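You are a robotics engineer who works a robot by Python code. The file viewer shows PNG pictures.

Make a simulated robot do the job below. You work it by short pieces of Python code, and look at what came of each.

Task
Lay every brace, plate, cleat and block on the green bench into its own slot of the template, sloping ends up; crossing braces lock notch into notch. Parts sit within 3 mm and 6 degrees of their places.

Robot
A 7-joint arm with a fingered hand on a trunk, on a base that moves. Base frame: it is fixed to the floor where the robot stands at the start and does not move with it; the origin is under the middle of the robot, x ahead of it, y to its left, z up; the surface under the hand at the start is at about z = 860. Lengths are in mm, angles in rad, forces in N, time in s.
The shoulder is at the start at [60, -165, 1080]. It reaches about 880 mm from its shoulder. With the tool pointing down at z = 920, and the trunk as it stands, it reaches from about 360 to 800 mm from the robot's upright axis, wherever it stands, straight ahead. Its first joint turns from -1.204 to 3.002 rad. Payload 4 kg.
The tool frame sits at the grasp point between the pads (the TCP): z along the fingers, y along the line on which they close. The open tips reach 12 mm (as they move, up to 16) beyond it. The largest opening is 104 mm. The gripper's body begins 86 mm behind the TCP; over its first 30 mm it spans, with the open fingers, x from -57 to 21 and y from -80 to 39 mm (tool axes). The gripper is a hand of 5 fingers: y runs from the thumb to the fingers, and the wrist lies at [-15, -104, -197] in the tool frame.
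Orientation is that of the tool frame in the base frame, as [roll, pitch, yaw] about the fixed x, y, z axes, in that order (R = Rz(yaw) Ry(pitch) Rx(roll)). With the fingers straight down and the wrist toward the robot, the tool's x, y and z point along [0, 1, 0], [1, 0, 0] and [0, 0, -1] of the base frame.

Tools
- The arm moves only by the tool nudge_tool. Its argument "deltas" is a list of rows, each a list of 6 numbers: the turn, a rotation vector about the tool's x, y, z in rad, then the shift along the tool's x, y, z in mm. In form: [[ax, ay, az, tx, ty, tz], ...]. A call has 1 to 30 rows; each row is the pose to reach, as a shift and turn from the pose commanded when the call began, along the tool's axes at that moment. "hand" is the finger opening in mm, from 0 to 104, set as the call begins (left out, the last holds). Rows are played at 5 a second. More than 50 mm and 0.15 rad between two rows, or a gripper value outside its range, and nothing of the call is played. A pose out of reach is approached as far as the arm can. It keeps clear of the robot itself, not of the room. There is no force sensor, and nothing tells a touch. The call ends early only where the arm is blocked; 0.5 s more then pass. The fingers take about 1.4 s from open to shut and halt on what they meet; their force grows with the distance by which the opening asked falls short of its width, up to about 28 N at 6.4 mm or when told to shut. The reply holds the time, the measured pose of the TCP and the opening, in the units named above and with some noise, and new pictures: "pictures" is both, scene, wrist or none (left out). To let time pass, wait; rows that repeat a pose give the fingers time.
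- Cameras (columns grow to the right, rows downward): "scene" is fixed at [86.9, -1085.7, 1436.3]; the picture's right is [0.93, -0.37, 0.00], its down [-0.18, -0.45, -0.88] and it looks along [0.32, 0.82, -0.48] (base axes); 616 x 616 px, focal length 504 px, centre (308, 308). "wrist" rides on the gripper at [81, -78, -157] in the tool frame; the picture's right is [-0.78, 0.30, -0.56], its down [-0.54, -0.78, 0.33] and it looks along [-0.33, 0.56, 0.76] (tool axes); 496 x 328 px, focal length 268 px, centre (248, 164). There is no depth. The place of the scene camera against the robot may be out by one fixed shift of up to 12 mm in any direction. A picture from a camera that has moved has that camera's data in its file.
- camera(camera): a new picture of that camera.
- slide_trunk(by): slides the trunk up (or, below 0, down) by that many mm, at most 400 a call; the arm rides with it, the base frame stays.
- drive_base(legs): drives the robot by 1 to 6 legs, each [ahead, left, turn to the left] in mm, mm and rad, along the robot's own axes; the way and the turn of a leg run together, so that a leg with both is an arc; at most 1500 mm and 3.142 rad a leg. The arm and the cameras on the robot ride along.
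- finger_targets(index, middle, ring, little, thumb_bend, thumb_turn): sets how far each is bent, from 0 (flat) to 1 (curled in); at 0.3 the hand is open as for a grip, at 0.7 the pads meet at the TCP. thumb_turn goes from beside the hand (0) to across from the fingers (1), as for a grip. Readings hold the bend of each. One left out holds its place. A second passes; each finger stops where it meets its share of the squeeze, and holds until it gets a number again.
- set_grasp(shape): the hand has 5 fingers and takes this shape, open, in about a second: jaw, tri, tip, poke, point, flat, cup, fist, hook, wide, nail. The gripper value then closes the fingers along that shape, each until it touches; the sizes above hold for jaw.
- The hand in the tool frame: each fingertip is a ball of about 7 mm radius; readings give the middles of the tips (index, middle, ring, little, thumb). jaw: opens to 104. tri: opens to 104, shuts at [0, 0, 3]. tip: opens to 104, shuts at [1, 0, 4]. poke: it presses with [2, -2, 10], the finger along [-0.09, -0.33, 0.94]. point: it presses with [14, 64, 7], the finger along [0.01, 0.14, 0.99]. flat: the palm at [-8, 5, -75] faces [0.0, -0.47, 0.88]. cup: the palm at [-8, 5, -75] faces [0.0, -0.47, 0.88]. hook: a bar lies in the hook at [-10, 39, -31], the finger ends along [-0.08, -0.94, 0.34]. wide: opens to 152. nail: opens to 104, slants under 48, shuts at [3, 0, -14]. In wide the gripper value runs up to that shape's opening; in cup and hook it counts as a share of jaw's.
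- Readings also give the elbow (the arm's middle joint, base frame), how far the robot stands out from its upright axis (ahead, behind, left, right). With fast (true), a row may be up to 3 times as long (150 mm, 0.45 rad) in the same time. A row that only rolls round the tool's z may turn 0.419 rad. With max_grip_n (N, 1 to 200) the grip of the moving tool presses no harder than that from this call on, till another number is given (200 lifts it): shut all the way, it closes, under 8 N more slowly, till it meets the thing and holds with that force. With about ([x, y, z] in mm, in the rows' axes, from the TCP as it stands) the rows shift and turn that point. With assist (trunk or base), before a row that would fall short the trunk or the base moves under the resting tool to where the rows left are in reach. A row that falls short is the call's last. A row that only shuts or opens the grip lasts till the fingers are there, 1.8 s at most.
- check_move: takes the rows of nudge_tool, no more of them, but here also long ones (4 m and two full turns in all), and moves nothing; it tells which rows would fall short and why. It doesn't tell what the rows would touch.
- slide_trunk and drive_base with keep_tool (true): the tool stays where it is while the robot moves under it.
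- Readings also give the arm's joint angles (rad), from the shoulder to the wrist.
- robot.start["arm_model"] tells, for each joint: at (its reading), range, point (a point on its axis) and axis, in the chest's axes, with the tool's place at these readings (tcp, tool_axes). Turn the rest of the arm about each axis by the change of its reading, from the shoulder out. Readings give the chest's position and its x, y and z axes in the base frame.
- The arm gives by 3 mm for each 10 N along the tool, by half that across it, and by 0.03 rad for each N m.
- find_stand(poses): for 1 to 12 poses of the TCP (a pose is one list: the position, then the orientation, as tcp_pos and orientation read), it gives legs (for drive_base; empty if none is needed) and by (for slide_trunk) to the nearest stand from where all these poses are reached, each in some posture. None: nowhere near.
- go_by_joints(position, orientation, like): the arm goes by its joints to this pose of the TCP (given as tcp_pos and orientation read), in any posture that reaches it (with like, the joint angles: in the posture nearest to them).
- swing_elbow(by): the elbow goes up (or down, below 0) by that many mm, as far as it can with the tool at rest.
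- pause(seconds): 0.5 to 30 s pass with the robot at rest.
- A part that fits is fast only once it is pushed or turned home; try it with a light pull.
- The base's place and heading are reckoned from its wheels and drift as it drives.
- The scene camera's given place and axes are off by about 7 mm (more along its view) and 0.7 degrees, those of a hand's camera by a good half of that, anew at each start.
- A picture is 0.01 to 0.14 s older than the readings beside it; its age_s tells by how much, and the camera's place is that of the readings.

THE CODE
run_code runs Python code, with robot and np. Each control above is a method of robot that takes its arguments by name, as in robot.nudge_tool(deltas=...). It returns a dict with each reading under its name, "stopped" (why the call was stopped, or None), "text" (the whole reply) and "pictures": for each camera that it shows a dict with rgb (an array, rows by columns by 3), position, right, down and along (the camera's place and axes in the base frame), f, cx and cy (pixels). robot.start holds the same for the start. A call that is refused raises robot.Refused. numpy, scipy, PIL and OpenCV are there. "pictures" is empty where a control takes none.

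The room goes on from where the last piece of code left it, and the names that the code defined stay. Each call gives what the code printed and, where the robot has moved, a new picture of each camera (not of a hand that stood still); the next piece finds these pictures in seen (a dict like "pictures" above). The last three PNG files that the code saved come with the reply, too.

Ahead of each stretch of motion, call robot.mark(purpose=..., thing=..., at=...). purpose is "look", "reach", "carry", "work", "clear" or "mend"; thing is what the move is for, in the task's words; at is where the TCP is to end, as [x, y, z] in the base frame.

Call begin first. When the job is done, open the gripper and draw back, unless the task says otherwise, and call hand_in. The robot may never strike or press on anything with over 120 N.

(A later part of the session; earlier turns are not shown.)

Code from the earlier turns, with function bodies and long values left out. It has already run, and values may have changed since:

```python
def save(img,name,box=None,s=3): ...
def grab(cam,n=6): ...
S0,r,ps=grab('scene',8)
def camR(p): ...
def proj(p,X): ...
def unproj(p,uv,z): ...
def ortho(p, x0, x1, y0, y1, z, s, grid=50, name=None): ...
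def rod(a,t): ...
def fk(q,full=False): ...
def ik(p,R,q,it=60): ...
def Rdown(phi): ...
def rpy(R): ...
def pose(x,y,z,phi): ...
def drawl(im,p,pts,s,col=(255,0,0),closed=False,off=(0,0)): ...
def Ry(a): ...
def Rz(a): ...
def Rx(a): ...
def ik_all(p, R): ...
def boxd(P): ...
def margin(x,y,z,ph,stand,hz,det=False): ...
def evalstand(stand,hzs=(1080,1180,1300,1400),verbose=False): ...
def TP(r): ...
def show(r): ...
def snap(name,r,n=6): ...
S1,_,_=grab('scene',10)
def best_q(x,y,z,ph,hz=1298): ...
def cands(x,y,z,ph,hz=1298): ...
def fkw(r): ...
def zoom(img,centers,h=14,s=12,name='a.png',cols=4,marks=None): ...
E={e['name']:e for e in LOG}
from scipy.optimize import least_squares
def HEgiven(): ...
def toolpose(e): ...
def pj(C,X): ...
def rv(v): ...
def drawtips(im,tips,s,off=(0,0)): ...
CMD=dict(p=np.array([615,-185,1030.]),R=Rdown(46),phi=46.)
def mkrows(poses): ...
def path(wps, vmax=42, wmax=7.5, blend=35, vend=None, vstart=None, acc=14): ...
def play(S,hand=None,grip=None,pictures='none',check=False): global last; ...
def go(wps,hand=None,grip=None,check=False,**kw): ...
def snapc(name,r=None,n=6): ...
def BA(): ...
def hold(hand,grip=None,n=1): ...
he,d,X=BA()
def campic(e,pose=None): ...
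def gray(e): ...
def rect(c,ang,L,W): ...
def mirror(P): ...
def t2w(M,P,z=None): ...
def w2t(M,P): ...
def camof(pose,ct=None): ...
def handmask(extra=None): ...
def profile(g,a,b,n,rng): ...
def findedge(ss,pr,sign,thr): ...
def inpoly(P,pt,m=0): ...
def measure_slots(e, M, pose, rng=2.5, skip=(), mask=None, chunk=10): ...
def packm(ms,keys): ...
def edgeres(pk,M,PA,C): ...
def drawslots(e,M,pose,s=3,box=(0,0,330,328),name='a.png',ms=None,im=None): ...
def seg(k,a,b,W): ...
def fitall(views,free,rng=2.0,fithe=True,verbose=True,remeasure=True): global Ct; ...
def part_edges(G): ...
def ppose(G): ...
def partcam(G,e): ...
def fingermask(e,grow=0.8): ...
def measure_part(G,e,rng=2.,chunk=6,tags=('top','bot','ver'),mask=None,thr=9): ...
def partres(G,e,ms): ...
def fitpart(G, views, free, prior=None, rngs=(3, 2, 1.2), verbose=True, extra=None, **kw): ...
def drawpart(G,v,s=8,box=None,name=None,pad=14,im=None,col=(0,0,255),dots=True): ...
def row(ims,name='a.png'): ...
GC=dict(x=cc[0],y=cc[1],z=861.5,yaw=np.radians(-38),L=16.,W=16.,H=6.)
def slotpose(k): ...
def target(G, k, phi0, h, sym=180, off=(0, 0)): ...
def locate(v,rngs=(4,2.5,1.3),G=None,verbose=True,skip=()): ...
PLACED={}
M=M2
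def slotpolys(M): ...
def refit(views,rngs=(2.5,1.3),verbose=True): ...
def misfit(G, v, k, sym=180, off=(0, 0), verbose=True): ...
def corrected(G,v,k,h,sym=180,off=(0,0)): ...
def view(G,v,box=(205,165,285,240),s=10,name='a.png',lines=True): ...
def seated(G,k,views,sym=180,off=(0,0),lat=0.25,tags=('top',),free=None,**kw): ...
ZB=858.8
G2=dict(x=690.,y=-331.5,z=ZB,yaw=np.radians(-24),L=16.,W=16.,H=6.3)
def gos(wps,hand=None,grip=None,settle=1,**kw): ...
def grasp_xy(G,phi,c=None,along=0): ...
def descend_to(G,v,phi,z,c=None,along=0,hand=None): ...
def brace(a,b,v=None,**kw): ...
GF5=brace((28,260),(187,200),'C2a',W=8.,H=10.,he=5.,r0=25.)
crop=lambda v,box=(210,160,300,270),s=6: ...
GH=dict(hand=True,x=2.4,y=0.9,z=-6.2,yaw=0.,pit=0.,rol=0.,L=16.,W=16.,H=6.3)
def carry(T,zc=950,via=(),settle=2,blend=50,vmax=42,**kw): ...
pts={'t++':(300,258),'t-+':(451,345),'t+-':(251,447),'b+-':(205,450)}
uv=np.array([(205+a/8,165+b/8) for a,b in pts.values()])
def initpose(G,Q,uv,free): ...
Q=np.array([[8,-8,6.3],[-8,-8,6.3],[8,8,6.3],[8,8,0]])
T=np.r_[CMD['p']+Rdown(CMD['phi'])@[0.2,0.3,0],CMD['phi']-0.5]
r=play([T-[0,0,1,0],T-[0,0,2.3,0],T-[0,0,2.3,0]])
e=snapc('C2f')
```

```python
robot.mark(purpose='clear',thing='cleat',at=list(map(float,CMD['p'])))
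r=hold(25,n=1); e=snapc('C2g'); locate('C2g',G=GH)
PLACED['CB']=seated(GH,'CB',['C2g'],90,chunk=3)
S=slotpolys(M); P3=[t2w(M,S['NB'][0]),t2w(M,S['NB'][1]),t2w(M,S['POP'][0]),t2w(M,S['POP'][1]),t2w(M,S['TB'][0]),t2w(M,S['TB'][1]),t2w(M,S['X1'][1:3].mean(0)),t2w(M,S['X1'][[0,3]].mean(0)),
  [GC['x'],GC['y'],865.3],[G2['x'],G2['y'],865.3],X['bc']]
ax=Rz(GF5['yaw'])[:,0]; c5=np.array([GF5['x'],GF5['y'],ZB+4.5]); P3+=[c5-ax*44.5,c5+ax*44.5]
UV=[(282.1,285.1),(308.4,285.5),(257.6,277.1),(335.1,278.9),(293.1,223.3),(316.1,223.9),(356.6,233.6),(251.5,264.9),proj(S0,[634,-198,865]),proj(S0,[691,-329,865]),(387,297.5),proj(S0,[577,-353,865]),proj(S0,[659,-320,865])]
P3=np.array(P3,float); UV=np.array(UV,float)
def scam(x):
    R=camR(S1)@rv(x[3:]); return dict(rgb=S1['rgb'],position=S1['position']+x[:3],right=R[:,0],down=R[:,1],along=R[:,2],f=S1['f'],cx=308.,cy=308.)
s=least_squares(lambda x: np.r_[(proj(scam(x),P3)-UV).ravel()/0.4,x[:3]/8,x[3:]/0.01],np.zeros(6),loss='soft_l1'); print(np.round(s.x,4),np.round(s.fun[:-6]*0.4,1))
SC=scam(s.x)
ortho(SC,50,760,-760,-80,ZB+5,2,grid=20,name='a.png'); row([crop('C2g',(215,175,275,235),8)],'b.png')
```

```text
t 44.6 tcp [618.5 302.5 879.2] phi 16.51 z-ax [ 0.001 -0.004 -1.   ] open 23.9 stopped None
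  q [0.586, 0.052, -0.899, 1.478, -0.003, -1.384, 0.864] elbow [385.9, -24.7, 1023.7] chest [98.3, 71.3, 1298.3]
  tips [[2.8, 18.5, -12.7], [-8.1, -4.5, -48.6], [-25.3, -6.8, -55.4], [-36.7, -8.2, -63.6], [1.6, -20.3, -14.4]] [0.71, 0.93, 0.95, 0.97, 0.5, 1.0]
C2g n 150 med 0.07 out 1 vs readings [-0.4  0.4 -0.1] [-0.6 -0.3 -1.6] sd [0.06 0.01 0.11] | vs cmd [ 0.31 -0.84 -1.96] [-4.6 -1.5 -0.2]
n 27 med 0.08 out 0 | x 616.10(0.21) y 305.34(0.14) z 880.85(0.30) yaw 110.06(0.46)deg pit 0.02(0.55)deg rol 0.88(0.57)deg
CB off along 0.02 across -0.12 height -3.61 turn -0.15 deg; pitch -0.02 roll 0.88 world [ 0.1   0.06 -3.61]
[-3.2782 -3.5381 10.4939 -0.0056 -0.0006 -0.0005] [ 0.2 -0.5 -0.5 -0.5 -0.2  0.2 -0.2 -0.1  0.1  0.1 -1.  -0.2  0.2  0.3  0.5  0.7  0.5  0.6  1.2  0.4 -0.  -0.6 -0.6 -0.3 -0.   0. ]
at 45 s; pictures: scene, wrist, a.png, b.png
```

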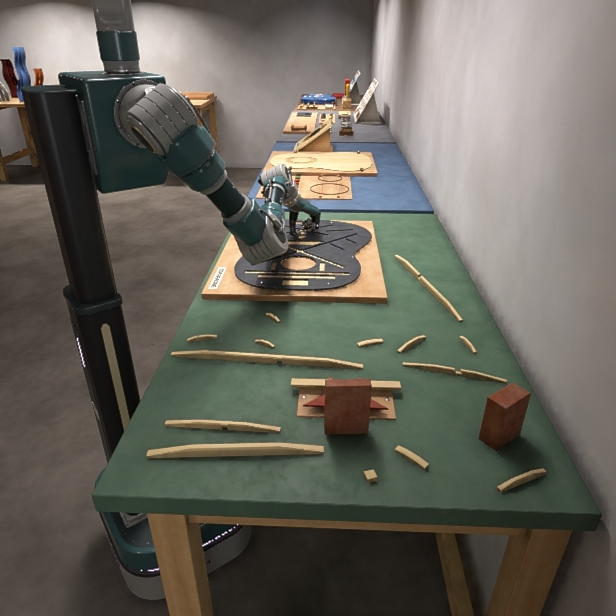

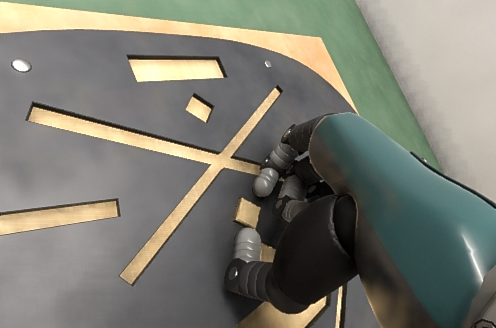

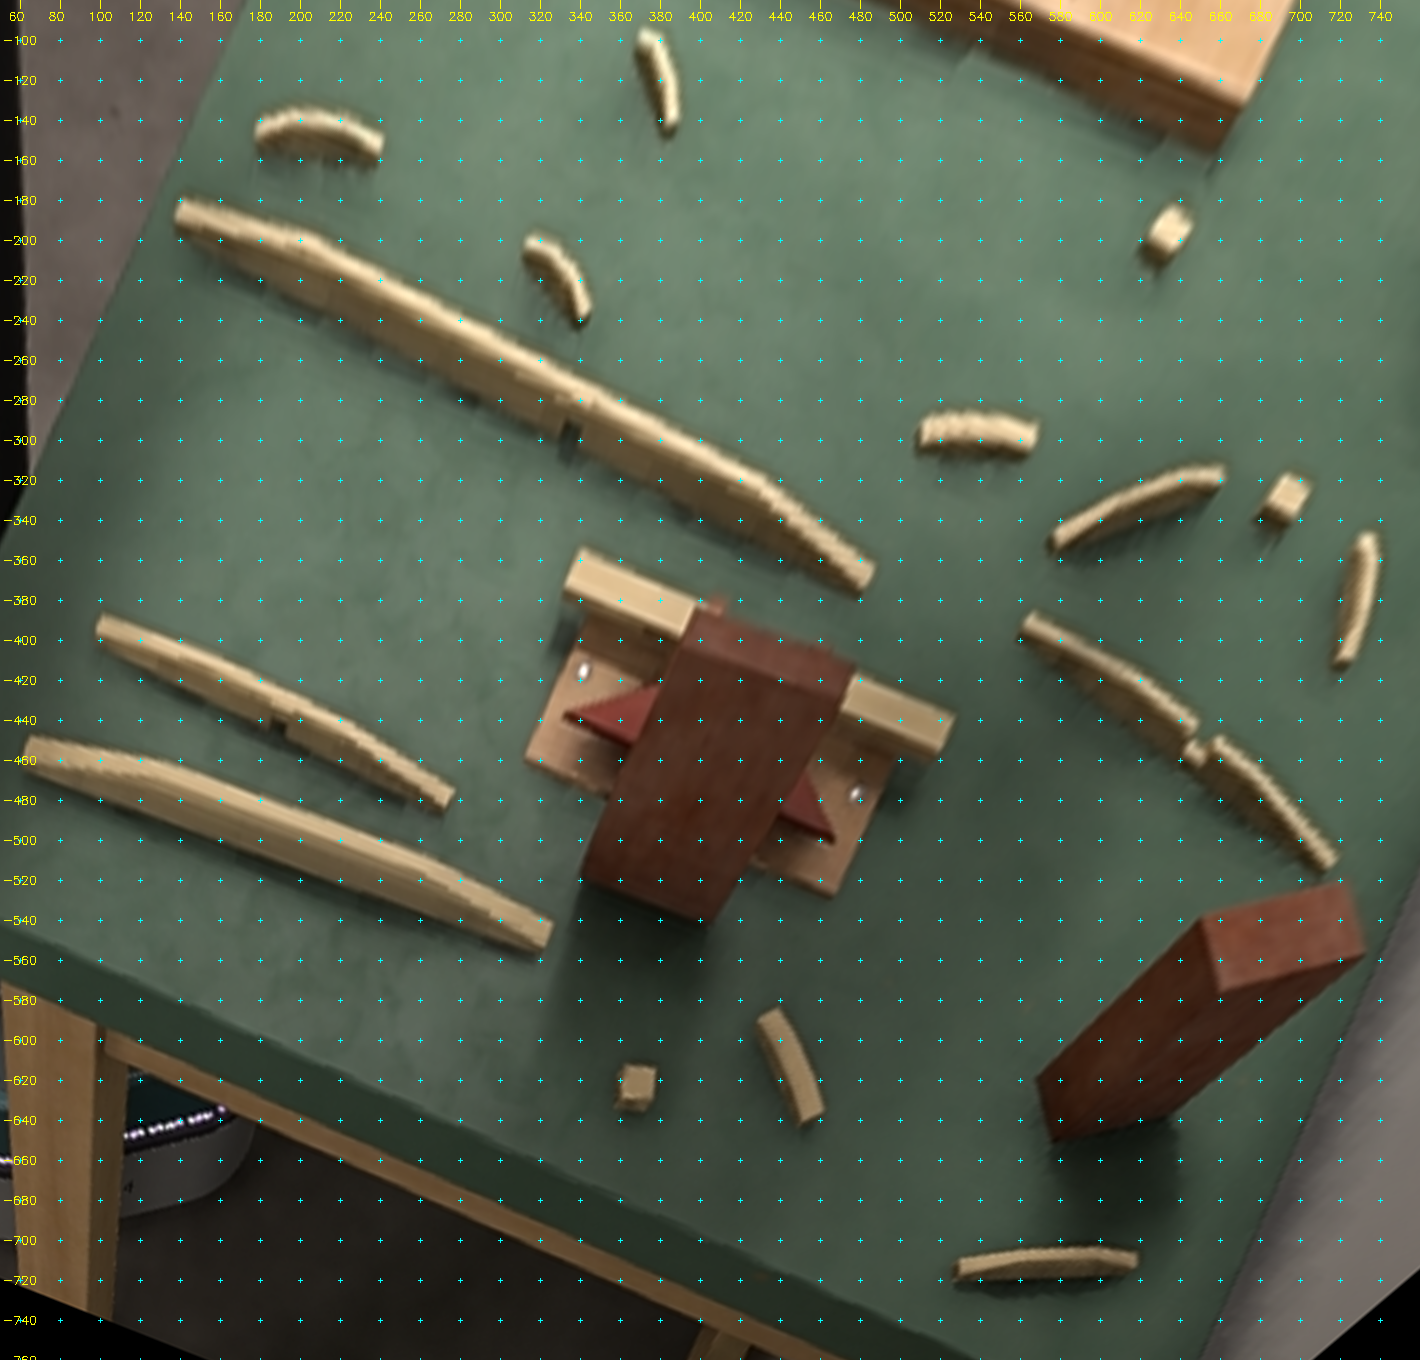

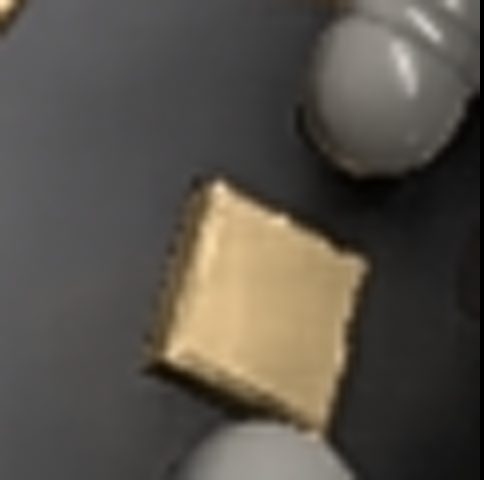

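```python
G3=dict(x=369.,y=-621.5,z=ZB,yaw=np.radians(-97),L=16.,W=16.,H=6.3)
phi=-7; gx,gy=grasp_xy(G3,phi)
robot.mark(purpose='reach',thing='cleat',at=[gx,gy,852.])
wp=[(CMD['p'][0],CMD['p'][1],960,CMD['phi']),(470,-330,1020,0),(gx,gy-10,1020,phi),(gx,gy,888,phi)]
go(wp,check=True,blend=45,vmax=48,acc=20)
```

```text
every row is in reach
fingertips at the last pose, as now bent (base frame): [[388.0, -623.0, 901.0], [363.0, -631.0, 936.0], [358.0, -647.0, 944.0], [356.0, -659.0, 952.0], [349.0, -619.0, 902.0]]
at 45 s; pictures: scene, wrist
```

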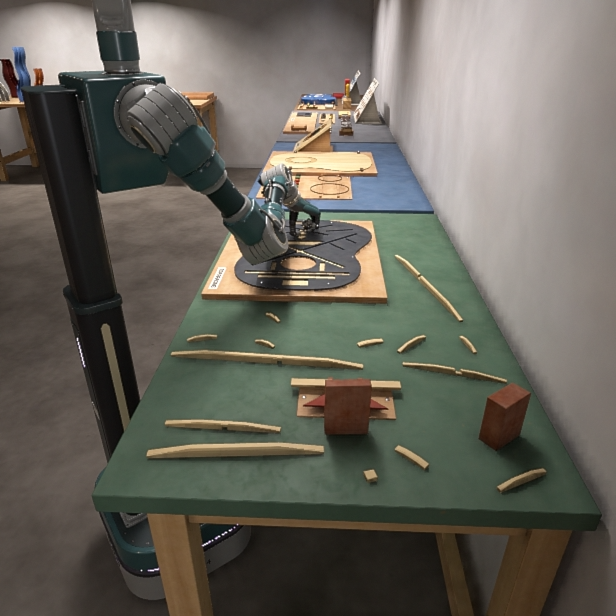

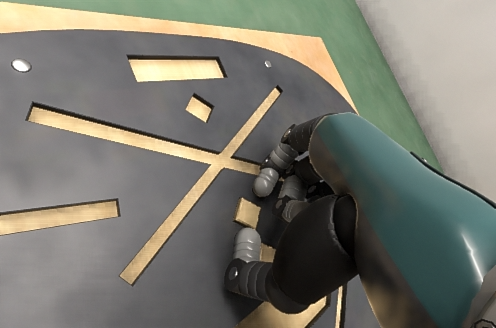

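```python
r=gos(wp,hand=28,blend=45,vmax=48,acc=20)
e=snapc('C3a'); e['pose']=toolpose(e); print(e['pose'][0]-CMD['p'])
fitpart(G3,['C3a'],dict(x=6,y=6,z=0.5,yaw=.2,L=.2,W=.2,H=.3),rngs=(6,3,1.3),chunk=3,thr=6); drawpart(G3,'C3a',10,name='a.png');
```

```text
t 50.9 tcp [ 370.5 -622.   886.6] phi -7.15 z-ax [ 0.     0.006 -1.   ] open 27.2 stopped None
  q [-0.658, 0.71, 1.3, 1.066, 1.347, -1.189, -1.004] elbow [111.0, -337.4, 1100.7] chest [95.0, 66.2, 1297.9]
[ 1.30913612  1.93949749 -0.87395105]
n 29 med 0.07 out 0 | x 368.92(0.19) y -625.91(0.26) z 858.73(0.48) yaw -95.76(0.53)deg L 15.94(0.13) W 15.86(0.11) H 6.51(0.18)
at 51 s; pictures: scene, wrist, a.png
```

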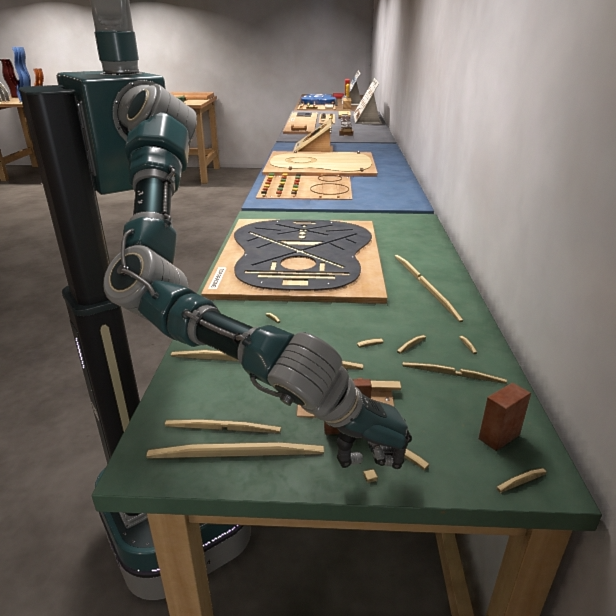

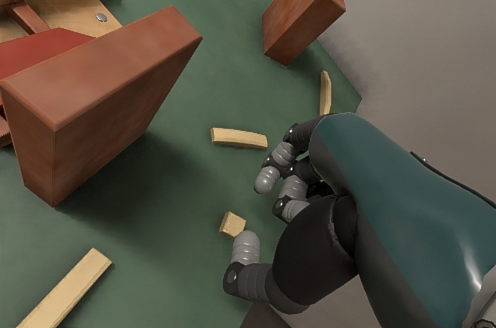

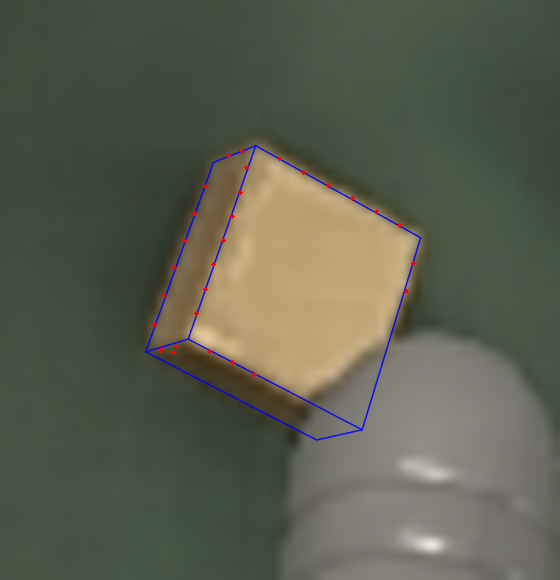

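```python
phi=np.degrees(G3['yaw'])+90
r=descend_to(G3,'C3a',phi,851.0,c=np.array([2.2,0,0]))
e=snapc('C3b',n=3); e['pose']=toolpose(e)
r=hold(0,5,n=3)
e=snapc('C3c',n=4); e['pose']=toolpose(e)
GH=dict(hand=True,x=2.4,y=0.9,z=-6.2,yaw=0.,pit=0.,rol=0.,L=16.,W=16.,H=6.3)
fitpart(GH,['C3c'],dict(x=3,y=3,z=0.2,yaw=.1,pit=.03,rol=.01),chunk=4,thr=6)
row([crop('C3b'),crop('C3c'),drawpart(GH,'C3c',6,(210,160,300,270))])
```

```text
t 52.1 tcp [ 369.2 -627.2  853.4] phi -5.95 z-ax [ 0.001 -0.004 -1.   ] open 28.6 stopped None
  q [-0.592, 0.738, 1.262, 0.913, 1.363, -1.152, -1.141] elbow [128.4, -340.8, 1097.5] chest [96.2, 66.7, 1298.1]
t 53.4 tcp [ 369.7 -627.2  853.1] phi -5.95 z-ax [ 0.001 -0.004 -1.   ] open 12.9 stopped None
  q [-0.59, 0.738, 1.26, 0.911, 1.363, -1.152, -1.143] elbow [127.3, -336.2, 1094.6] chest [96.4, 66.7, 1298.0]
  tips [[3.3, 11.8, -13.6], [-7.9, -4.3, -50.1], [-24.2, -7.3, -57.7], [-36.3, -7.8, -63.7], [2.4, -15.4, -15.8]] [0.74, 0.95, 0.97, 0.98, 0.5, 1.0]
n 23 med 0.17 out 0 | x 3.40(0.14) y 0.83(0.18) z -6.29(0.20) yaw -0.09(0.51)deg pit -0.43(0.62)deg rol 0.20(0.53)deg
at 53 s; pictures: scene, wrist, a.png
```

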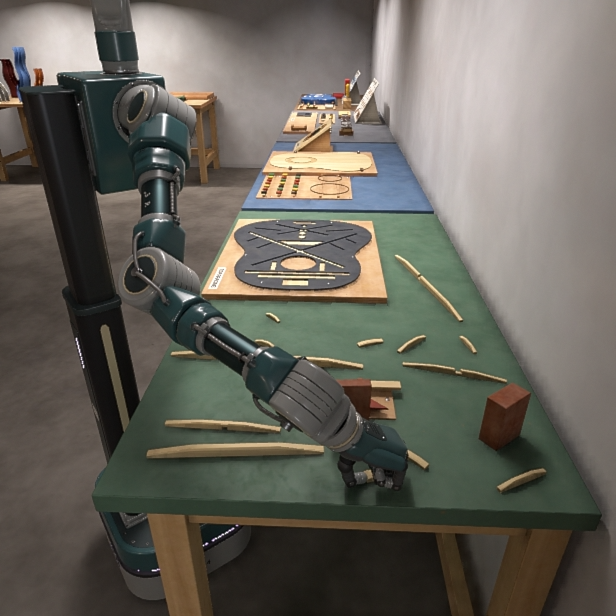

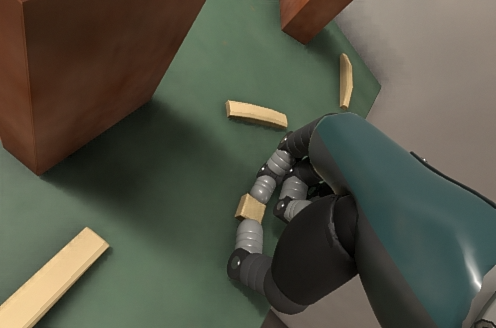

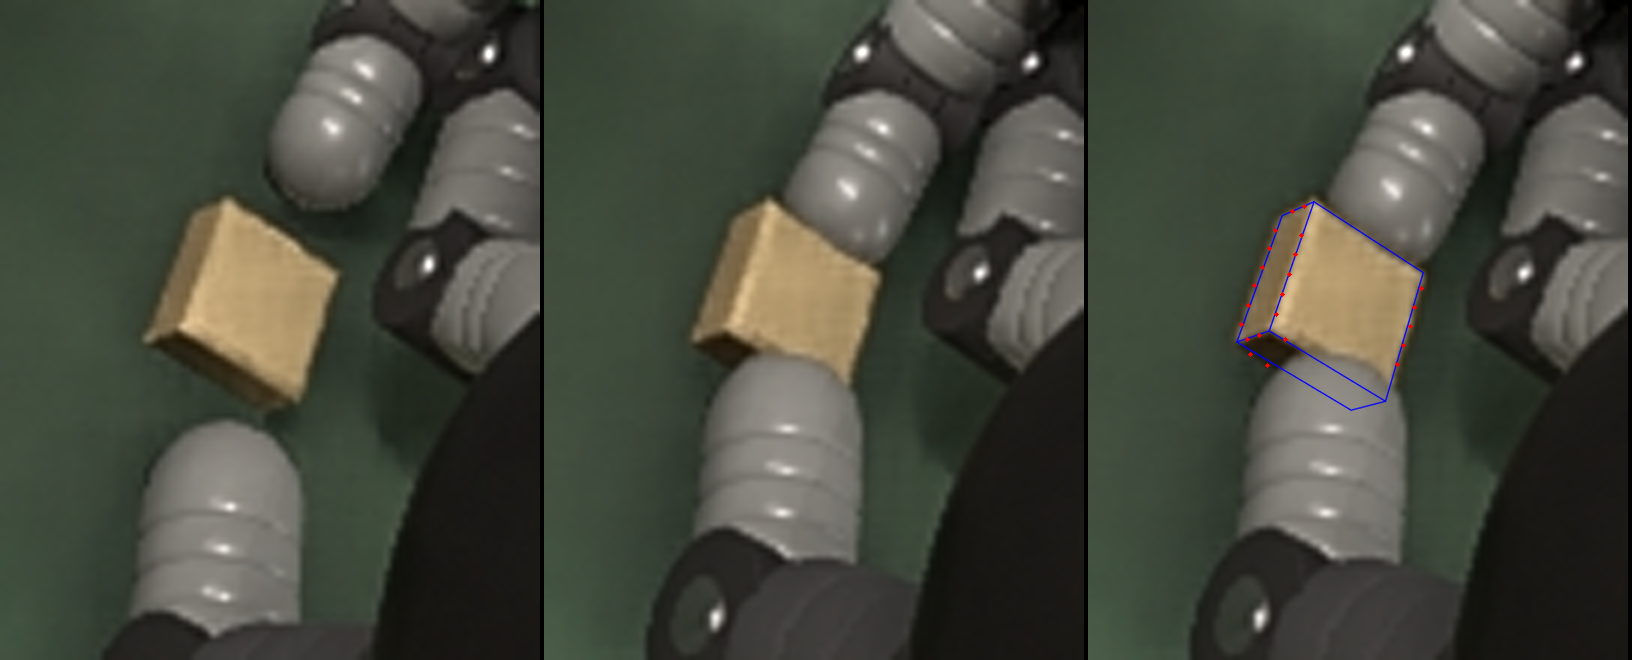

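```python
T=target(GH,'CC',21,9,90); print(T)
robot.mark(purpose='carry',thing='cleat',at=list(map(float,T[:3]-[0,0,9])))
p=CMD['p'].copy(); r=play([(p[0],p[1],p[2]+dz,CMD['phi']) for dz in (4,12,20,32,48)]); show(r)
e=snapc('C3d',n=4); e['pose']=toolpose(e)
fitpart(GH,['C3d'],dict(x=3,y=3,z=0.2,yaw=.1,pit=.03,rol=.01),chunk=4,thr=6)
row([crop('C3d'),drawpart(GH,'C3d',6,(210,160,300,270))])
```

```text
[648.87267862 374.97303598 887.1659658   20.86906889]
t 55.0 tcp [ 366.5 -629.9  897.7] phi -5.95 z-ax [-0.003  0.    -1.   ] open 11.0 stopped None
  q [-0.668, 0.744, 1.326, 1.023, 1.361, -1.216, -1.044] elbow [114.8, -345.1, 1111.2] chest [95.1, 65.7, 1297.2]
n 22 med 0.11 out 2 | x 4.31(0.14) y 0.10(0.17) z -6.33(0.20) yaw -0.10(0.52)deg pit -0.03(1.05)deg rol 0.50(0.55)deg
at 55 s; pictures: scene, wrist, a.png
```

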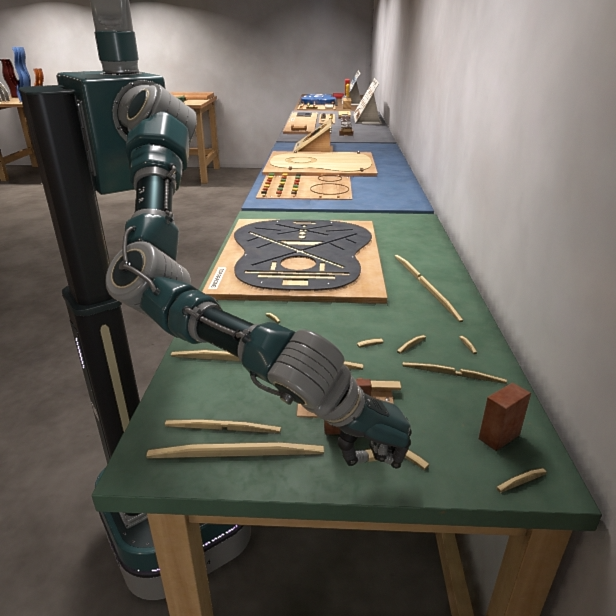

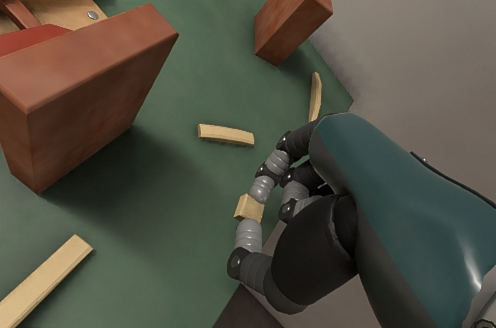

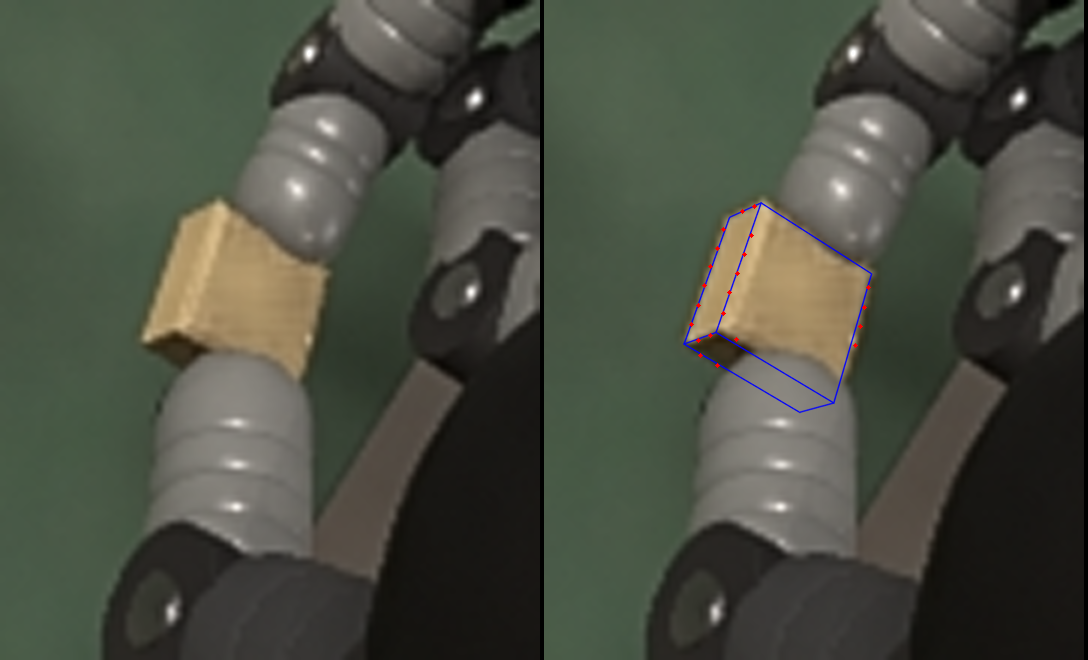

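```python
T=target(GH,'CC',21,9,90)
wp=[(p[0],p[1]-5,1010,CMD['phi']),(450,-380,1010,0),(T[0],T[1],945,T[3]),tuple(T)]
r=gos(wp,settle=2,blend=45,vmax=46,acc=14)
e=snapc('C3e'); locate('C3e',G=GH)
fitpart(GH,['C3e'],dict(x=3,y=3,z=0.2,yaw=.1,pit=.03,rol=.01),chunk=4); misfit(GH,'C3e','CC',90)
view(GH,'C3e',s=8)
```

```text
t 62.8 tcp [649.2 374.5 885.6] phi 20.98 z-ax [ 0.002 -0.    -1.   ] open 11.2 stopped None
  q [0.862, -0.044, -1.134, 1.145, 0.222, -1.22, 0.969] elbow [441.6, 23.8, 1084.6] chest [98.5, 73.3, 1298.5]
C3e n 35 med 0.06 out 2 vs readings [-0.8 -0.6 -1.1] [ 0.1  0.  -2.6] sd [0.08 0.04 0.17] | vs cmd [-1.2  -0.35 -1.71] [ 0.2 -1.  -1.8]
n 22 med 0.11 out 0 | x 3.60(0.14) y 0.45(0.18) z -6.34(0.20) yaw 1.82(0.51)deg pit 0.59(0.65)deg rol 0.58(0.52)deg
CC off along -0.61 across 0.89 height 7.30 turn 1.82 deg; pitch -0.60 roll 0.52 world [-0.62 -0.89  7.3 ]
at 63 s; pictures: scene, wrist, a.png
```

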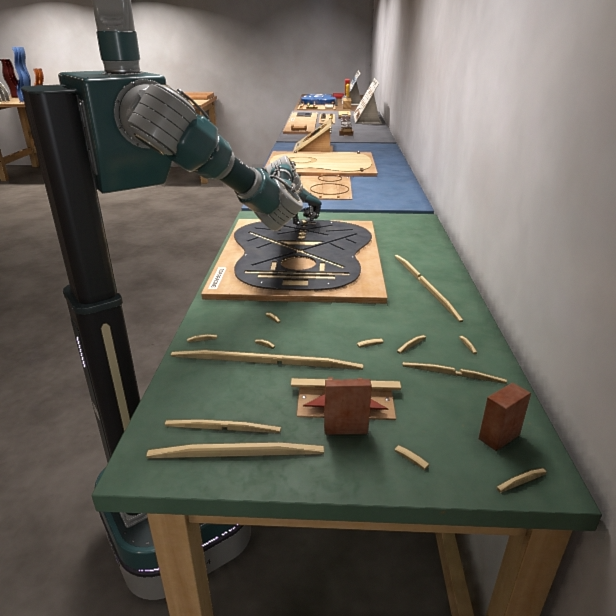

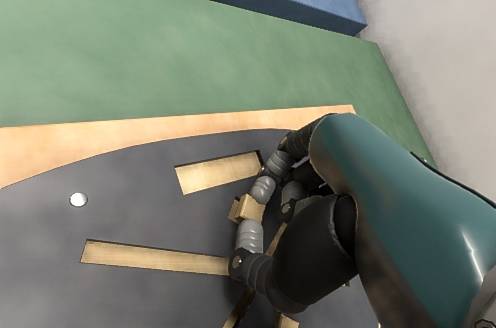

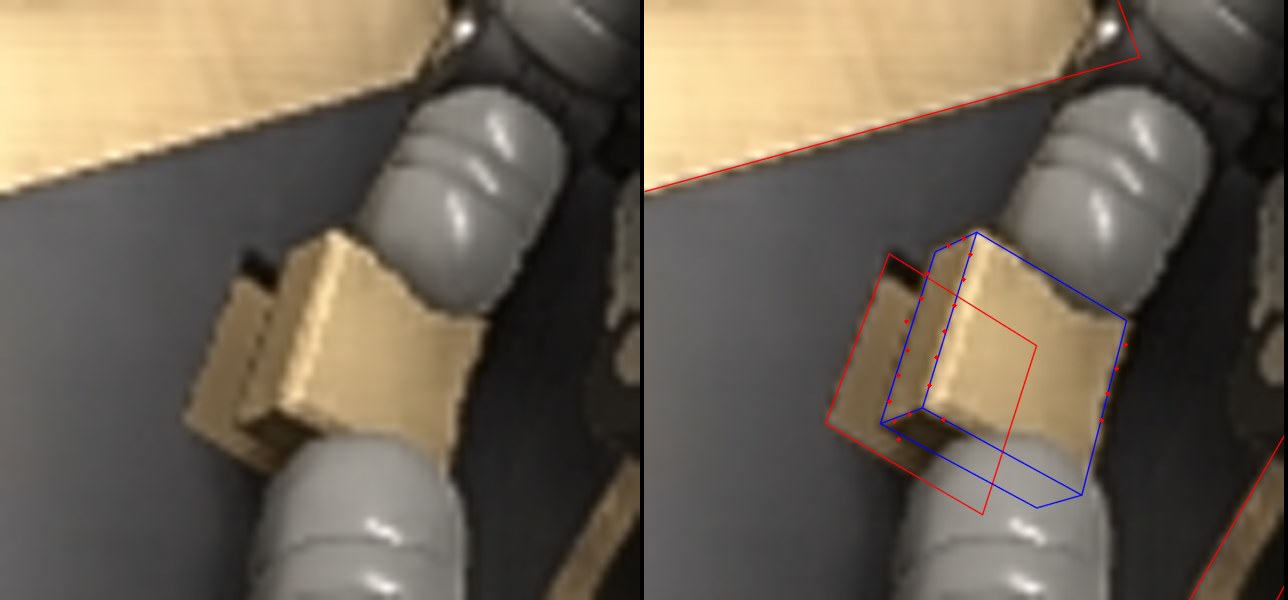

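```python
HANDPOLY=np.array([[262,150],[285,128],[305,105],[360,105],[496,190],[496,328],[255,328],[222,292],[220,250],[262,235],[268,200]],np.int32)
for v,G in (('C2d',None),('C3e',GH)):
    if G: locate(v,G=G,verbose=False)
TV=['W10','W2','W1n','W3','W4','W11','C2g','C3e']; refit(TV,(1.3,))
locate('C3e',G=GH); fitpart(GH,['C3e'],dict(x=3,y=3,z=0.1,yaw=.1,pit=.01,rol=.01),chunk=3,tags=('top','ver'))
T=corrected(GH,'C3e','CC',1.2,90)
r=gos([T],settle=2,vend=4,acc=5,vstart=4)
e=snapc('C3f'); locate('C3f',G=GH); misfit(GH,'C3f','CC',90); view(GH,'C3f',(215,175,275,235),s=10)
```

```text
W10 220 med 0.04 [-0.2 -0.   0.4] [-0.6  0.5 -0.1] | W2 91 med 0.05 [0.2 0.  0.2] [ 0.1 -0.1  0. ] | W1n 49 med 0.04 [-0.2 -0.1 -0.1] [-0.4  0.2  0.4] | W3 12 med 0.06 [ 0.2 -0.1 -0.2] [-0.3  0.2 -0.3] | W11 188 med 0.04 [ 0.6 -0.1  0.4] [ 0.5 -1.2  0.9] | C2g 150 med 0.04 [-0.1  0.4  0.2] [ 0.  -0.4 -0.3] | C3e 45 med 0.04 [-0.5 -0.4 -0.7] [ 0.   0.2 -1.1] | 
Ct [  81.68  -74.34 -152.54] [0.0007 0.0094 0.0026] {'zt': 884.93, 't': 4.31, 'b0': -0.2, 'b1': -0.21, 'b2': -0.37, 'b3': -0.16, 'BPu': 0.22, 'BPu0': 37.29, 'BPu1': 74.68, 'BPv0': 48.6, 'BPv1': 81.17}
  X1 u   22.80 v   19.62 a   40.99 L 390.40 W  8.98 [20  1 19  0]
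  X2 u  -22.64 v   19.76 a  139.00 L 390.57 W 11.63 [45  0 32  3]
  T1 u    6.70 v  177.38 a   28.01 L 195.22 W  7.63 [46  4 43  2]
  T2 u   -6.53 v  177.49 a  151.98 L 195.49 W 10.12 [74  4 44  1]
 FR1 u  148.94 v   84.86 a  -48.69 L  47.31 W  7.41 [3 1 3 0]
 FL1 u -148.85 v   84.77 a -131.19 L  47.26 W  7.51 [0 0 0 0]
 FR2 u  107.13 v   37.00 a  -49.12 L  62.23 W  7.32 [4 2 4 0]
 FL2 u -106.98 v   37.05 a -130.88 L  62.43 W  7.42 [0 0 0 0]
 FR3 u  114.79 v  174.91 a   11.96 L  86.98 W  8.48 [5 1 6 0]
 FL3 u -115.98 v  175.23 a  168.17 L  90.95 W  8.58 [28  0 19  1]
 SHR u   66.11 v -105.96 a   90.00 L  56.29 W 12.46 [13  4 11  3]
 SHL u  -66.02 v -105.92 a   89.98 L  56.42 W 12.64 [0 0 0 0]
  TR u   -0.02 v -148.97 a   -0.02 L 276.52 W 13.44 [38  2 49  0]
 POP u   -0.06 v -172.00 a   -0.02 L 200.63 W 19.38 [25  4 31  0]
  NB u   -0.04 v -205.53 a    0.32 L  64.61 W 31.23 [0 5 3 0]
  TB u    0.11 v  245.92 a   -0.01 L  72.51 W 18.64 [27  7 45  7]
  CA u    0.21 v  101.85 a   45.00 L  16.67 W 16.51 [1 0 2 1]
  CB u    0.24 v  133.76 a   44.09 L  16.58 W 16.77 [1 2 4 2]
  CC u    0.14 v  213.86 a   44.81 L  16.52 W 16.57 [2 8 3 4]
C3e n 45 med 0.04 out 0 vs readings [-0.5 -0.4 -0.7] [ 0.1  0.2 -1.2] sd [0.04 0.03 0.13] | vs cmd [-0.88 -0.22 -1.38] [ 0.2 -0.8 -0.4]
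n 16 med 0.15 out 0 | x 3.58(0.10) y 0.43(0.19) z -6.34(0.10) yaw 1.00(0.80)deg pit 0.71(0.44)deg rol 0.54(0.57)deg
CC off along -0.59 across 0.89 height 7.16 turn 1.07 deg; pitch -0.72 roll 0.49 world [-0.62 -0.87  7.16]
t 63.7 tcp [650.5 374.4 880. ] phi 19.89 z-ax [-0.003  0.    -1.   ] open 11.2 stopped None
  q [0.895, -0.042, -1.196, 1.115, 0.26, -1.201, 1.025] elbow [447.6, 22.9, 1092.1] chest [98.5, 73.3, 1298.8]
C3f n 44 med 0.04 out 0 vs readings [-0.1  0.1  0.3] [ 0.1 -0.1 -1.1] sd [0.04 0.03 0.14] | vs cmd [ 0.37  0.14 -0.75] [0.4 2.7 0.8]
CC off along -0.11 across -1.31 height 1.84 turn 0.07 deg; pitch -0.64 roll 0.68 world [1.27 0.36 1.84]
at 64 s; pictures: scene, wrist, a.png
```

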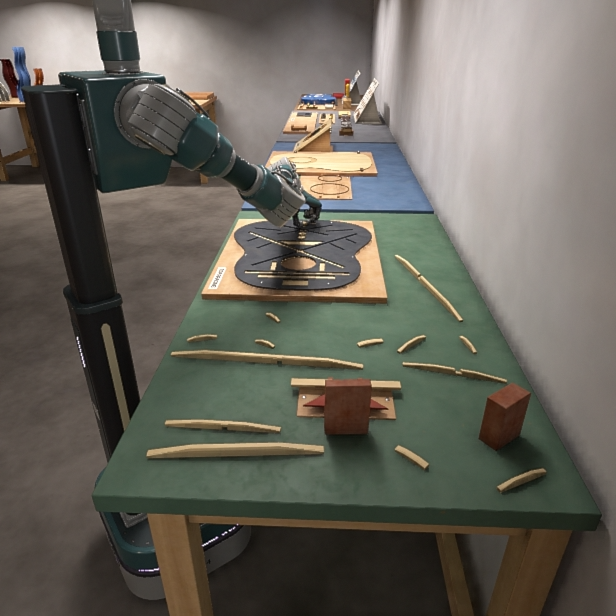

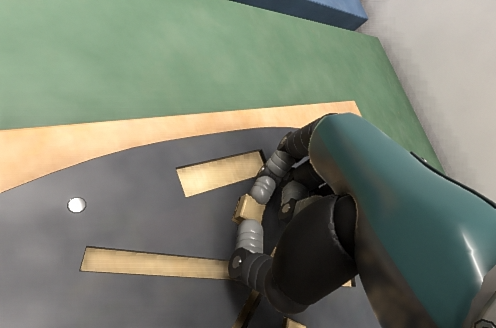

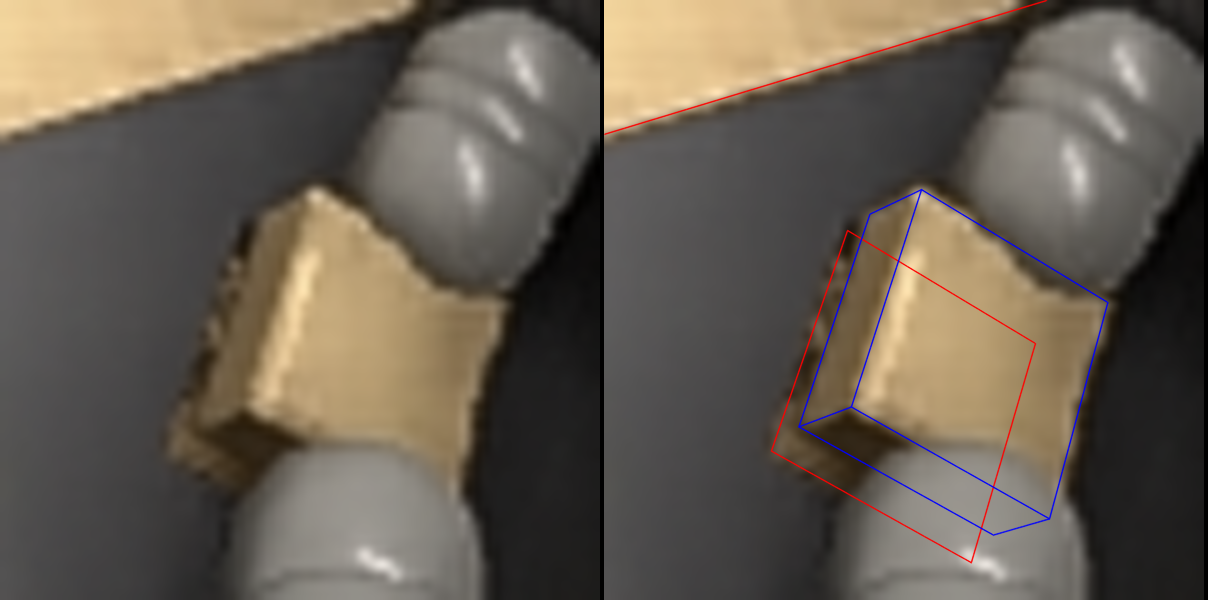

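```python
for v in ('W13','W14'): print(M['zt']-locate(v,G=None,verbose=False,skip=('CA',))[0][2])
NS=[0]
def shot(G=None,n=5,verbose=False,tag='s'):
    NS[0]+=1; v=tag+str(NS[0]); snapc(v,n=n); locate(v,G=G,verbose=verbose); return v
def align(G,k,h,v,tol=0.28,atol=0.5,htol=0.6,sym=180,off=(0,0),maxit=4,refit_=None):
    for it in range(maxit+1):
        dw,da,p=misfit(G,v,k,sym,off); c,ang=slotpose(k); dl=Rz(np.radians(ang)).T@dw
        ok=abs(dl[0])<tol and abs(dl[1])<tol and abs(da)<atol and abs(dw[2]-h)<htol
        if ok or it==maxit: break
        if abs(da)<atol*0.5: da=0
        arm=E[v]['pose'][0]-p; T=np.r_[CMD['p']-dw+[0,0,h]+Rz(np.radians(-da))@arm-arm,CMD['phi']-da]
        play([T,T,T]); v=shot(G)
        if refit_: refit_(v)
    print('aligned' if ok else 'NOT aligned'); return v,ok
v,ok=align(GH,'CC',0.5,'C3f',sym=90,atol=1.0)
view(GH,v,(215,175,275,235),s=10)
```

```text
6.332073588963453
6.501571165351038
CC off along -0.11 across -1.31 height 1.84 turn 0.07 deg; pitch -0.64 roll 0.68 world [1.27 0.36 1.84]
CC off along -0.41 across -0.57 height 1.65 turn 0.04 deg; pitch -0.60 roll 0.62 world [ 0.68 -0.19  1.65]
CC off along 0.44 across 0.67 height 0.26 turn 0.08 deg; pitch -0.52 roll 0.58 world [-0.79  0.17  0.26]
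CC off along 0.37 across 0.73 height 0.28 turn 0.09 deg; pitch -0.60 roll 0.59 world [-0.81  0.08  0.28]
CC off along -0.23 across -0.18 height 0.20 turn 0.09 deg; pitch -0.58 roll 0.60 world [ 0.25 -0.15  0.2 ]
aligned
at 67 s; pictures: scene, wrist, a.png
```

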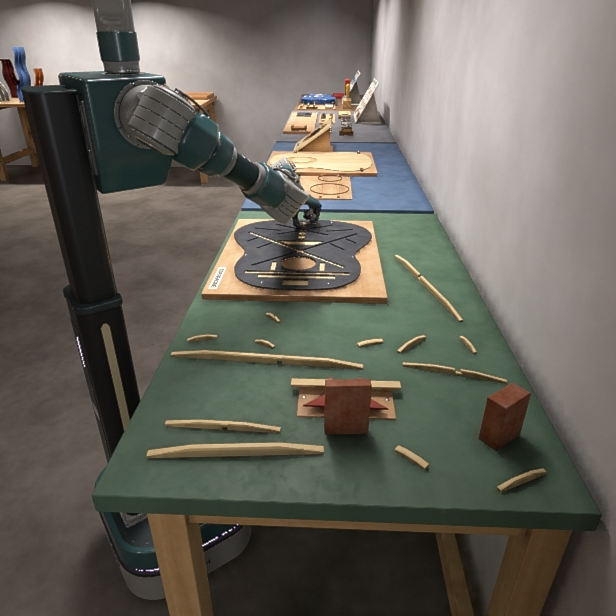

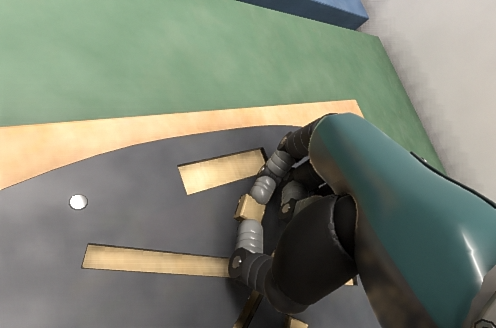

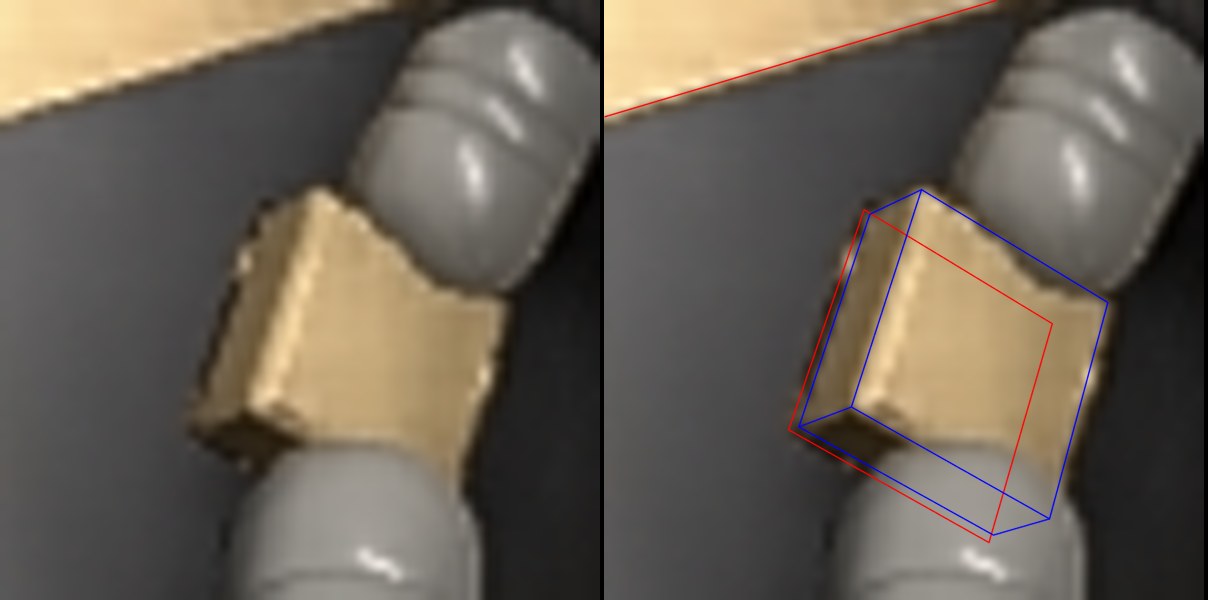

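```python
robot.mark(purpose='clear',thing='cleat',at=list(map(float,CMD['p'])))
r=hold(24,n=1); v=shot(GH)
H=seated(GH,'CC',[v],90,chunk=3); view(H,v,(215,175,275,235),s=10)
```

```text
t 68.0 tcp [650.5 374.  878.3] phi 19.89 z-ax [-0.003  0.    -1.   ] open 25.1 stopped None
  q [0.93, -0.024, -1.262, 1.122, 0.307, -1.19, 1.07] elbow [455.2, 23.1, 1100.8] chest [98.5, 73.4, 1295.9]
  tips [[3.3, 18.7, -14.7], [-9.1, -3.5, -48.8], [-25.3, -7.2, -55.9], [-35.5, -8.0, -62.8], [1.9, -20.9, -14.9]] [0.72, 0.94, 0.96, 0.97, 0.5, 1.0]
n 30 med 0.07 out 0 | x 649.00(0.22) y 378.93(0.12) z 881.78(0.30) yaw 111.32(0.46)deg pit 0.37(0.55)deg rol 1.01(0.52)deg
CC off along 0.27 across -0.38 height -3.14 turn 0.54 deg; pitch -0.37 roll 1.01 world [ 0.26  0.39 -3.14]
at 68 s; pictures: scene, wrist, a.png
```

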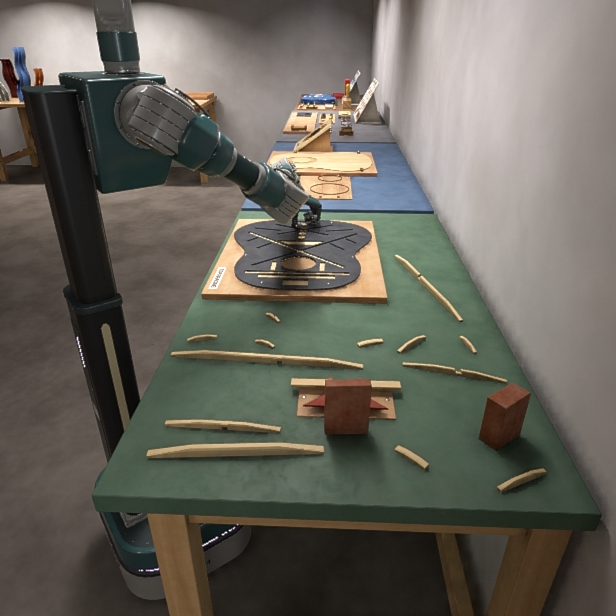

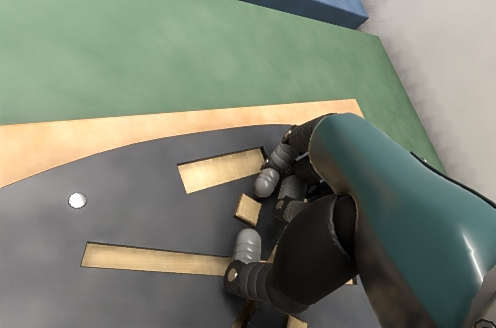

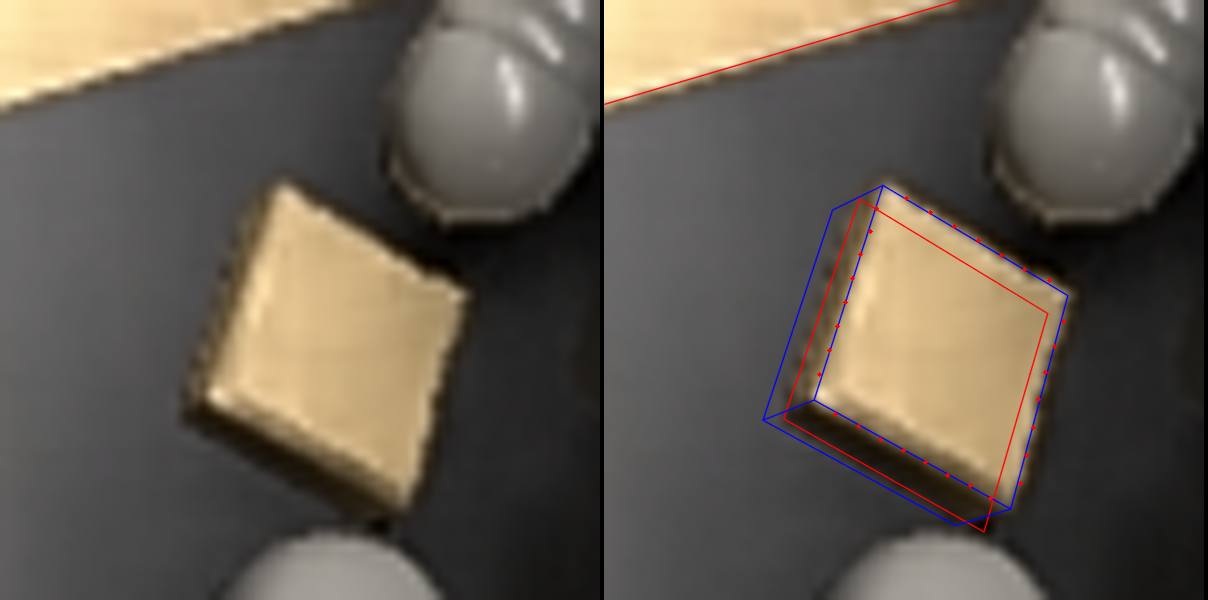

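```python
PLACED['CC']=H
row([crop('C3c',(215,90,300,140),9),crop('C3a',(305,62,345,125),9),crop('C3c',(325,45,365,115),8)],'a.png')
row([crop('C3c',(0,215,125,328),6),crop('C2c',(5,175,220,290),4)],'b.png')
```

```text
at 68 s; pictures: a.png, b.png
```

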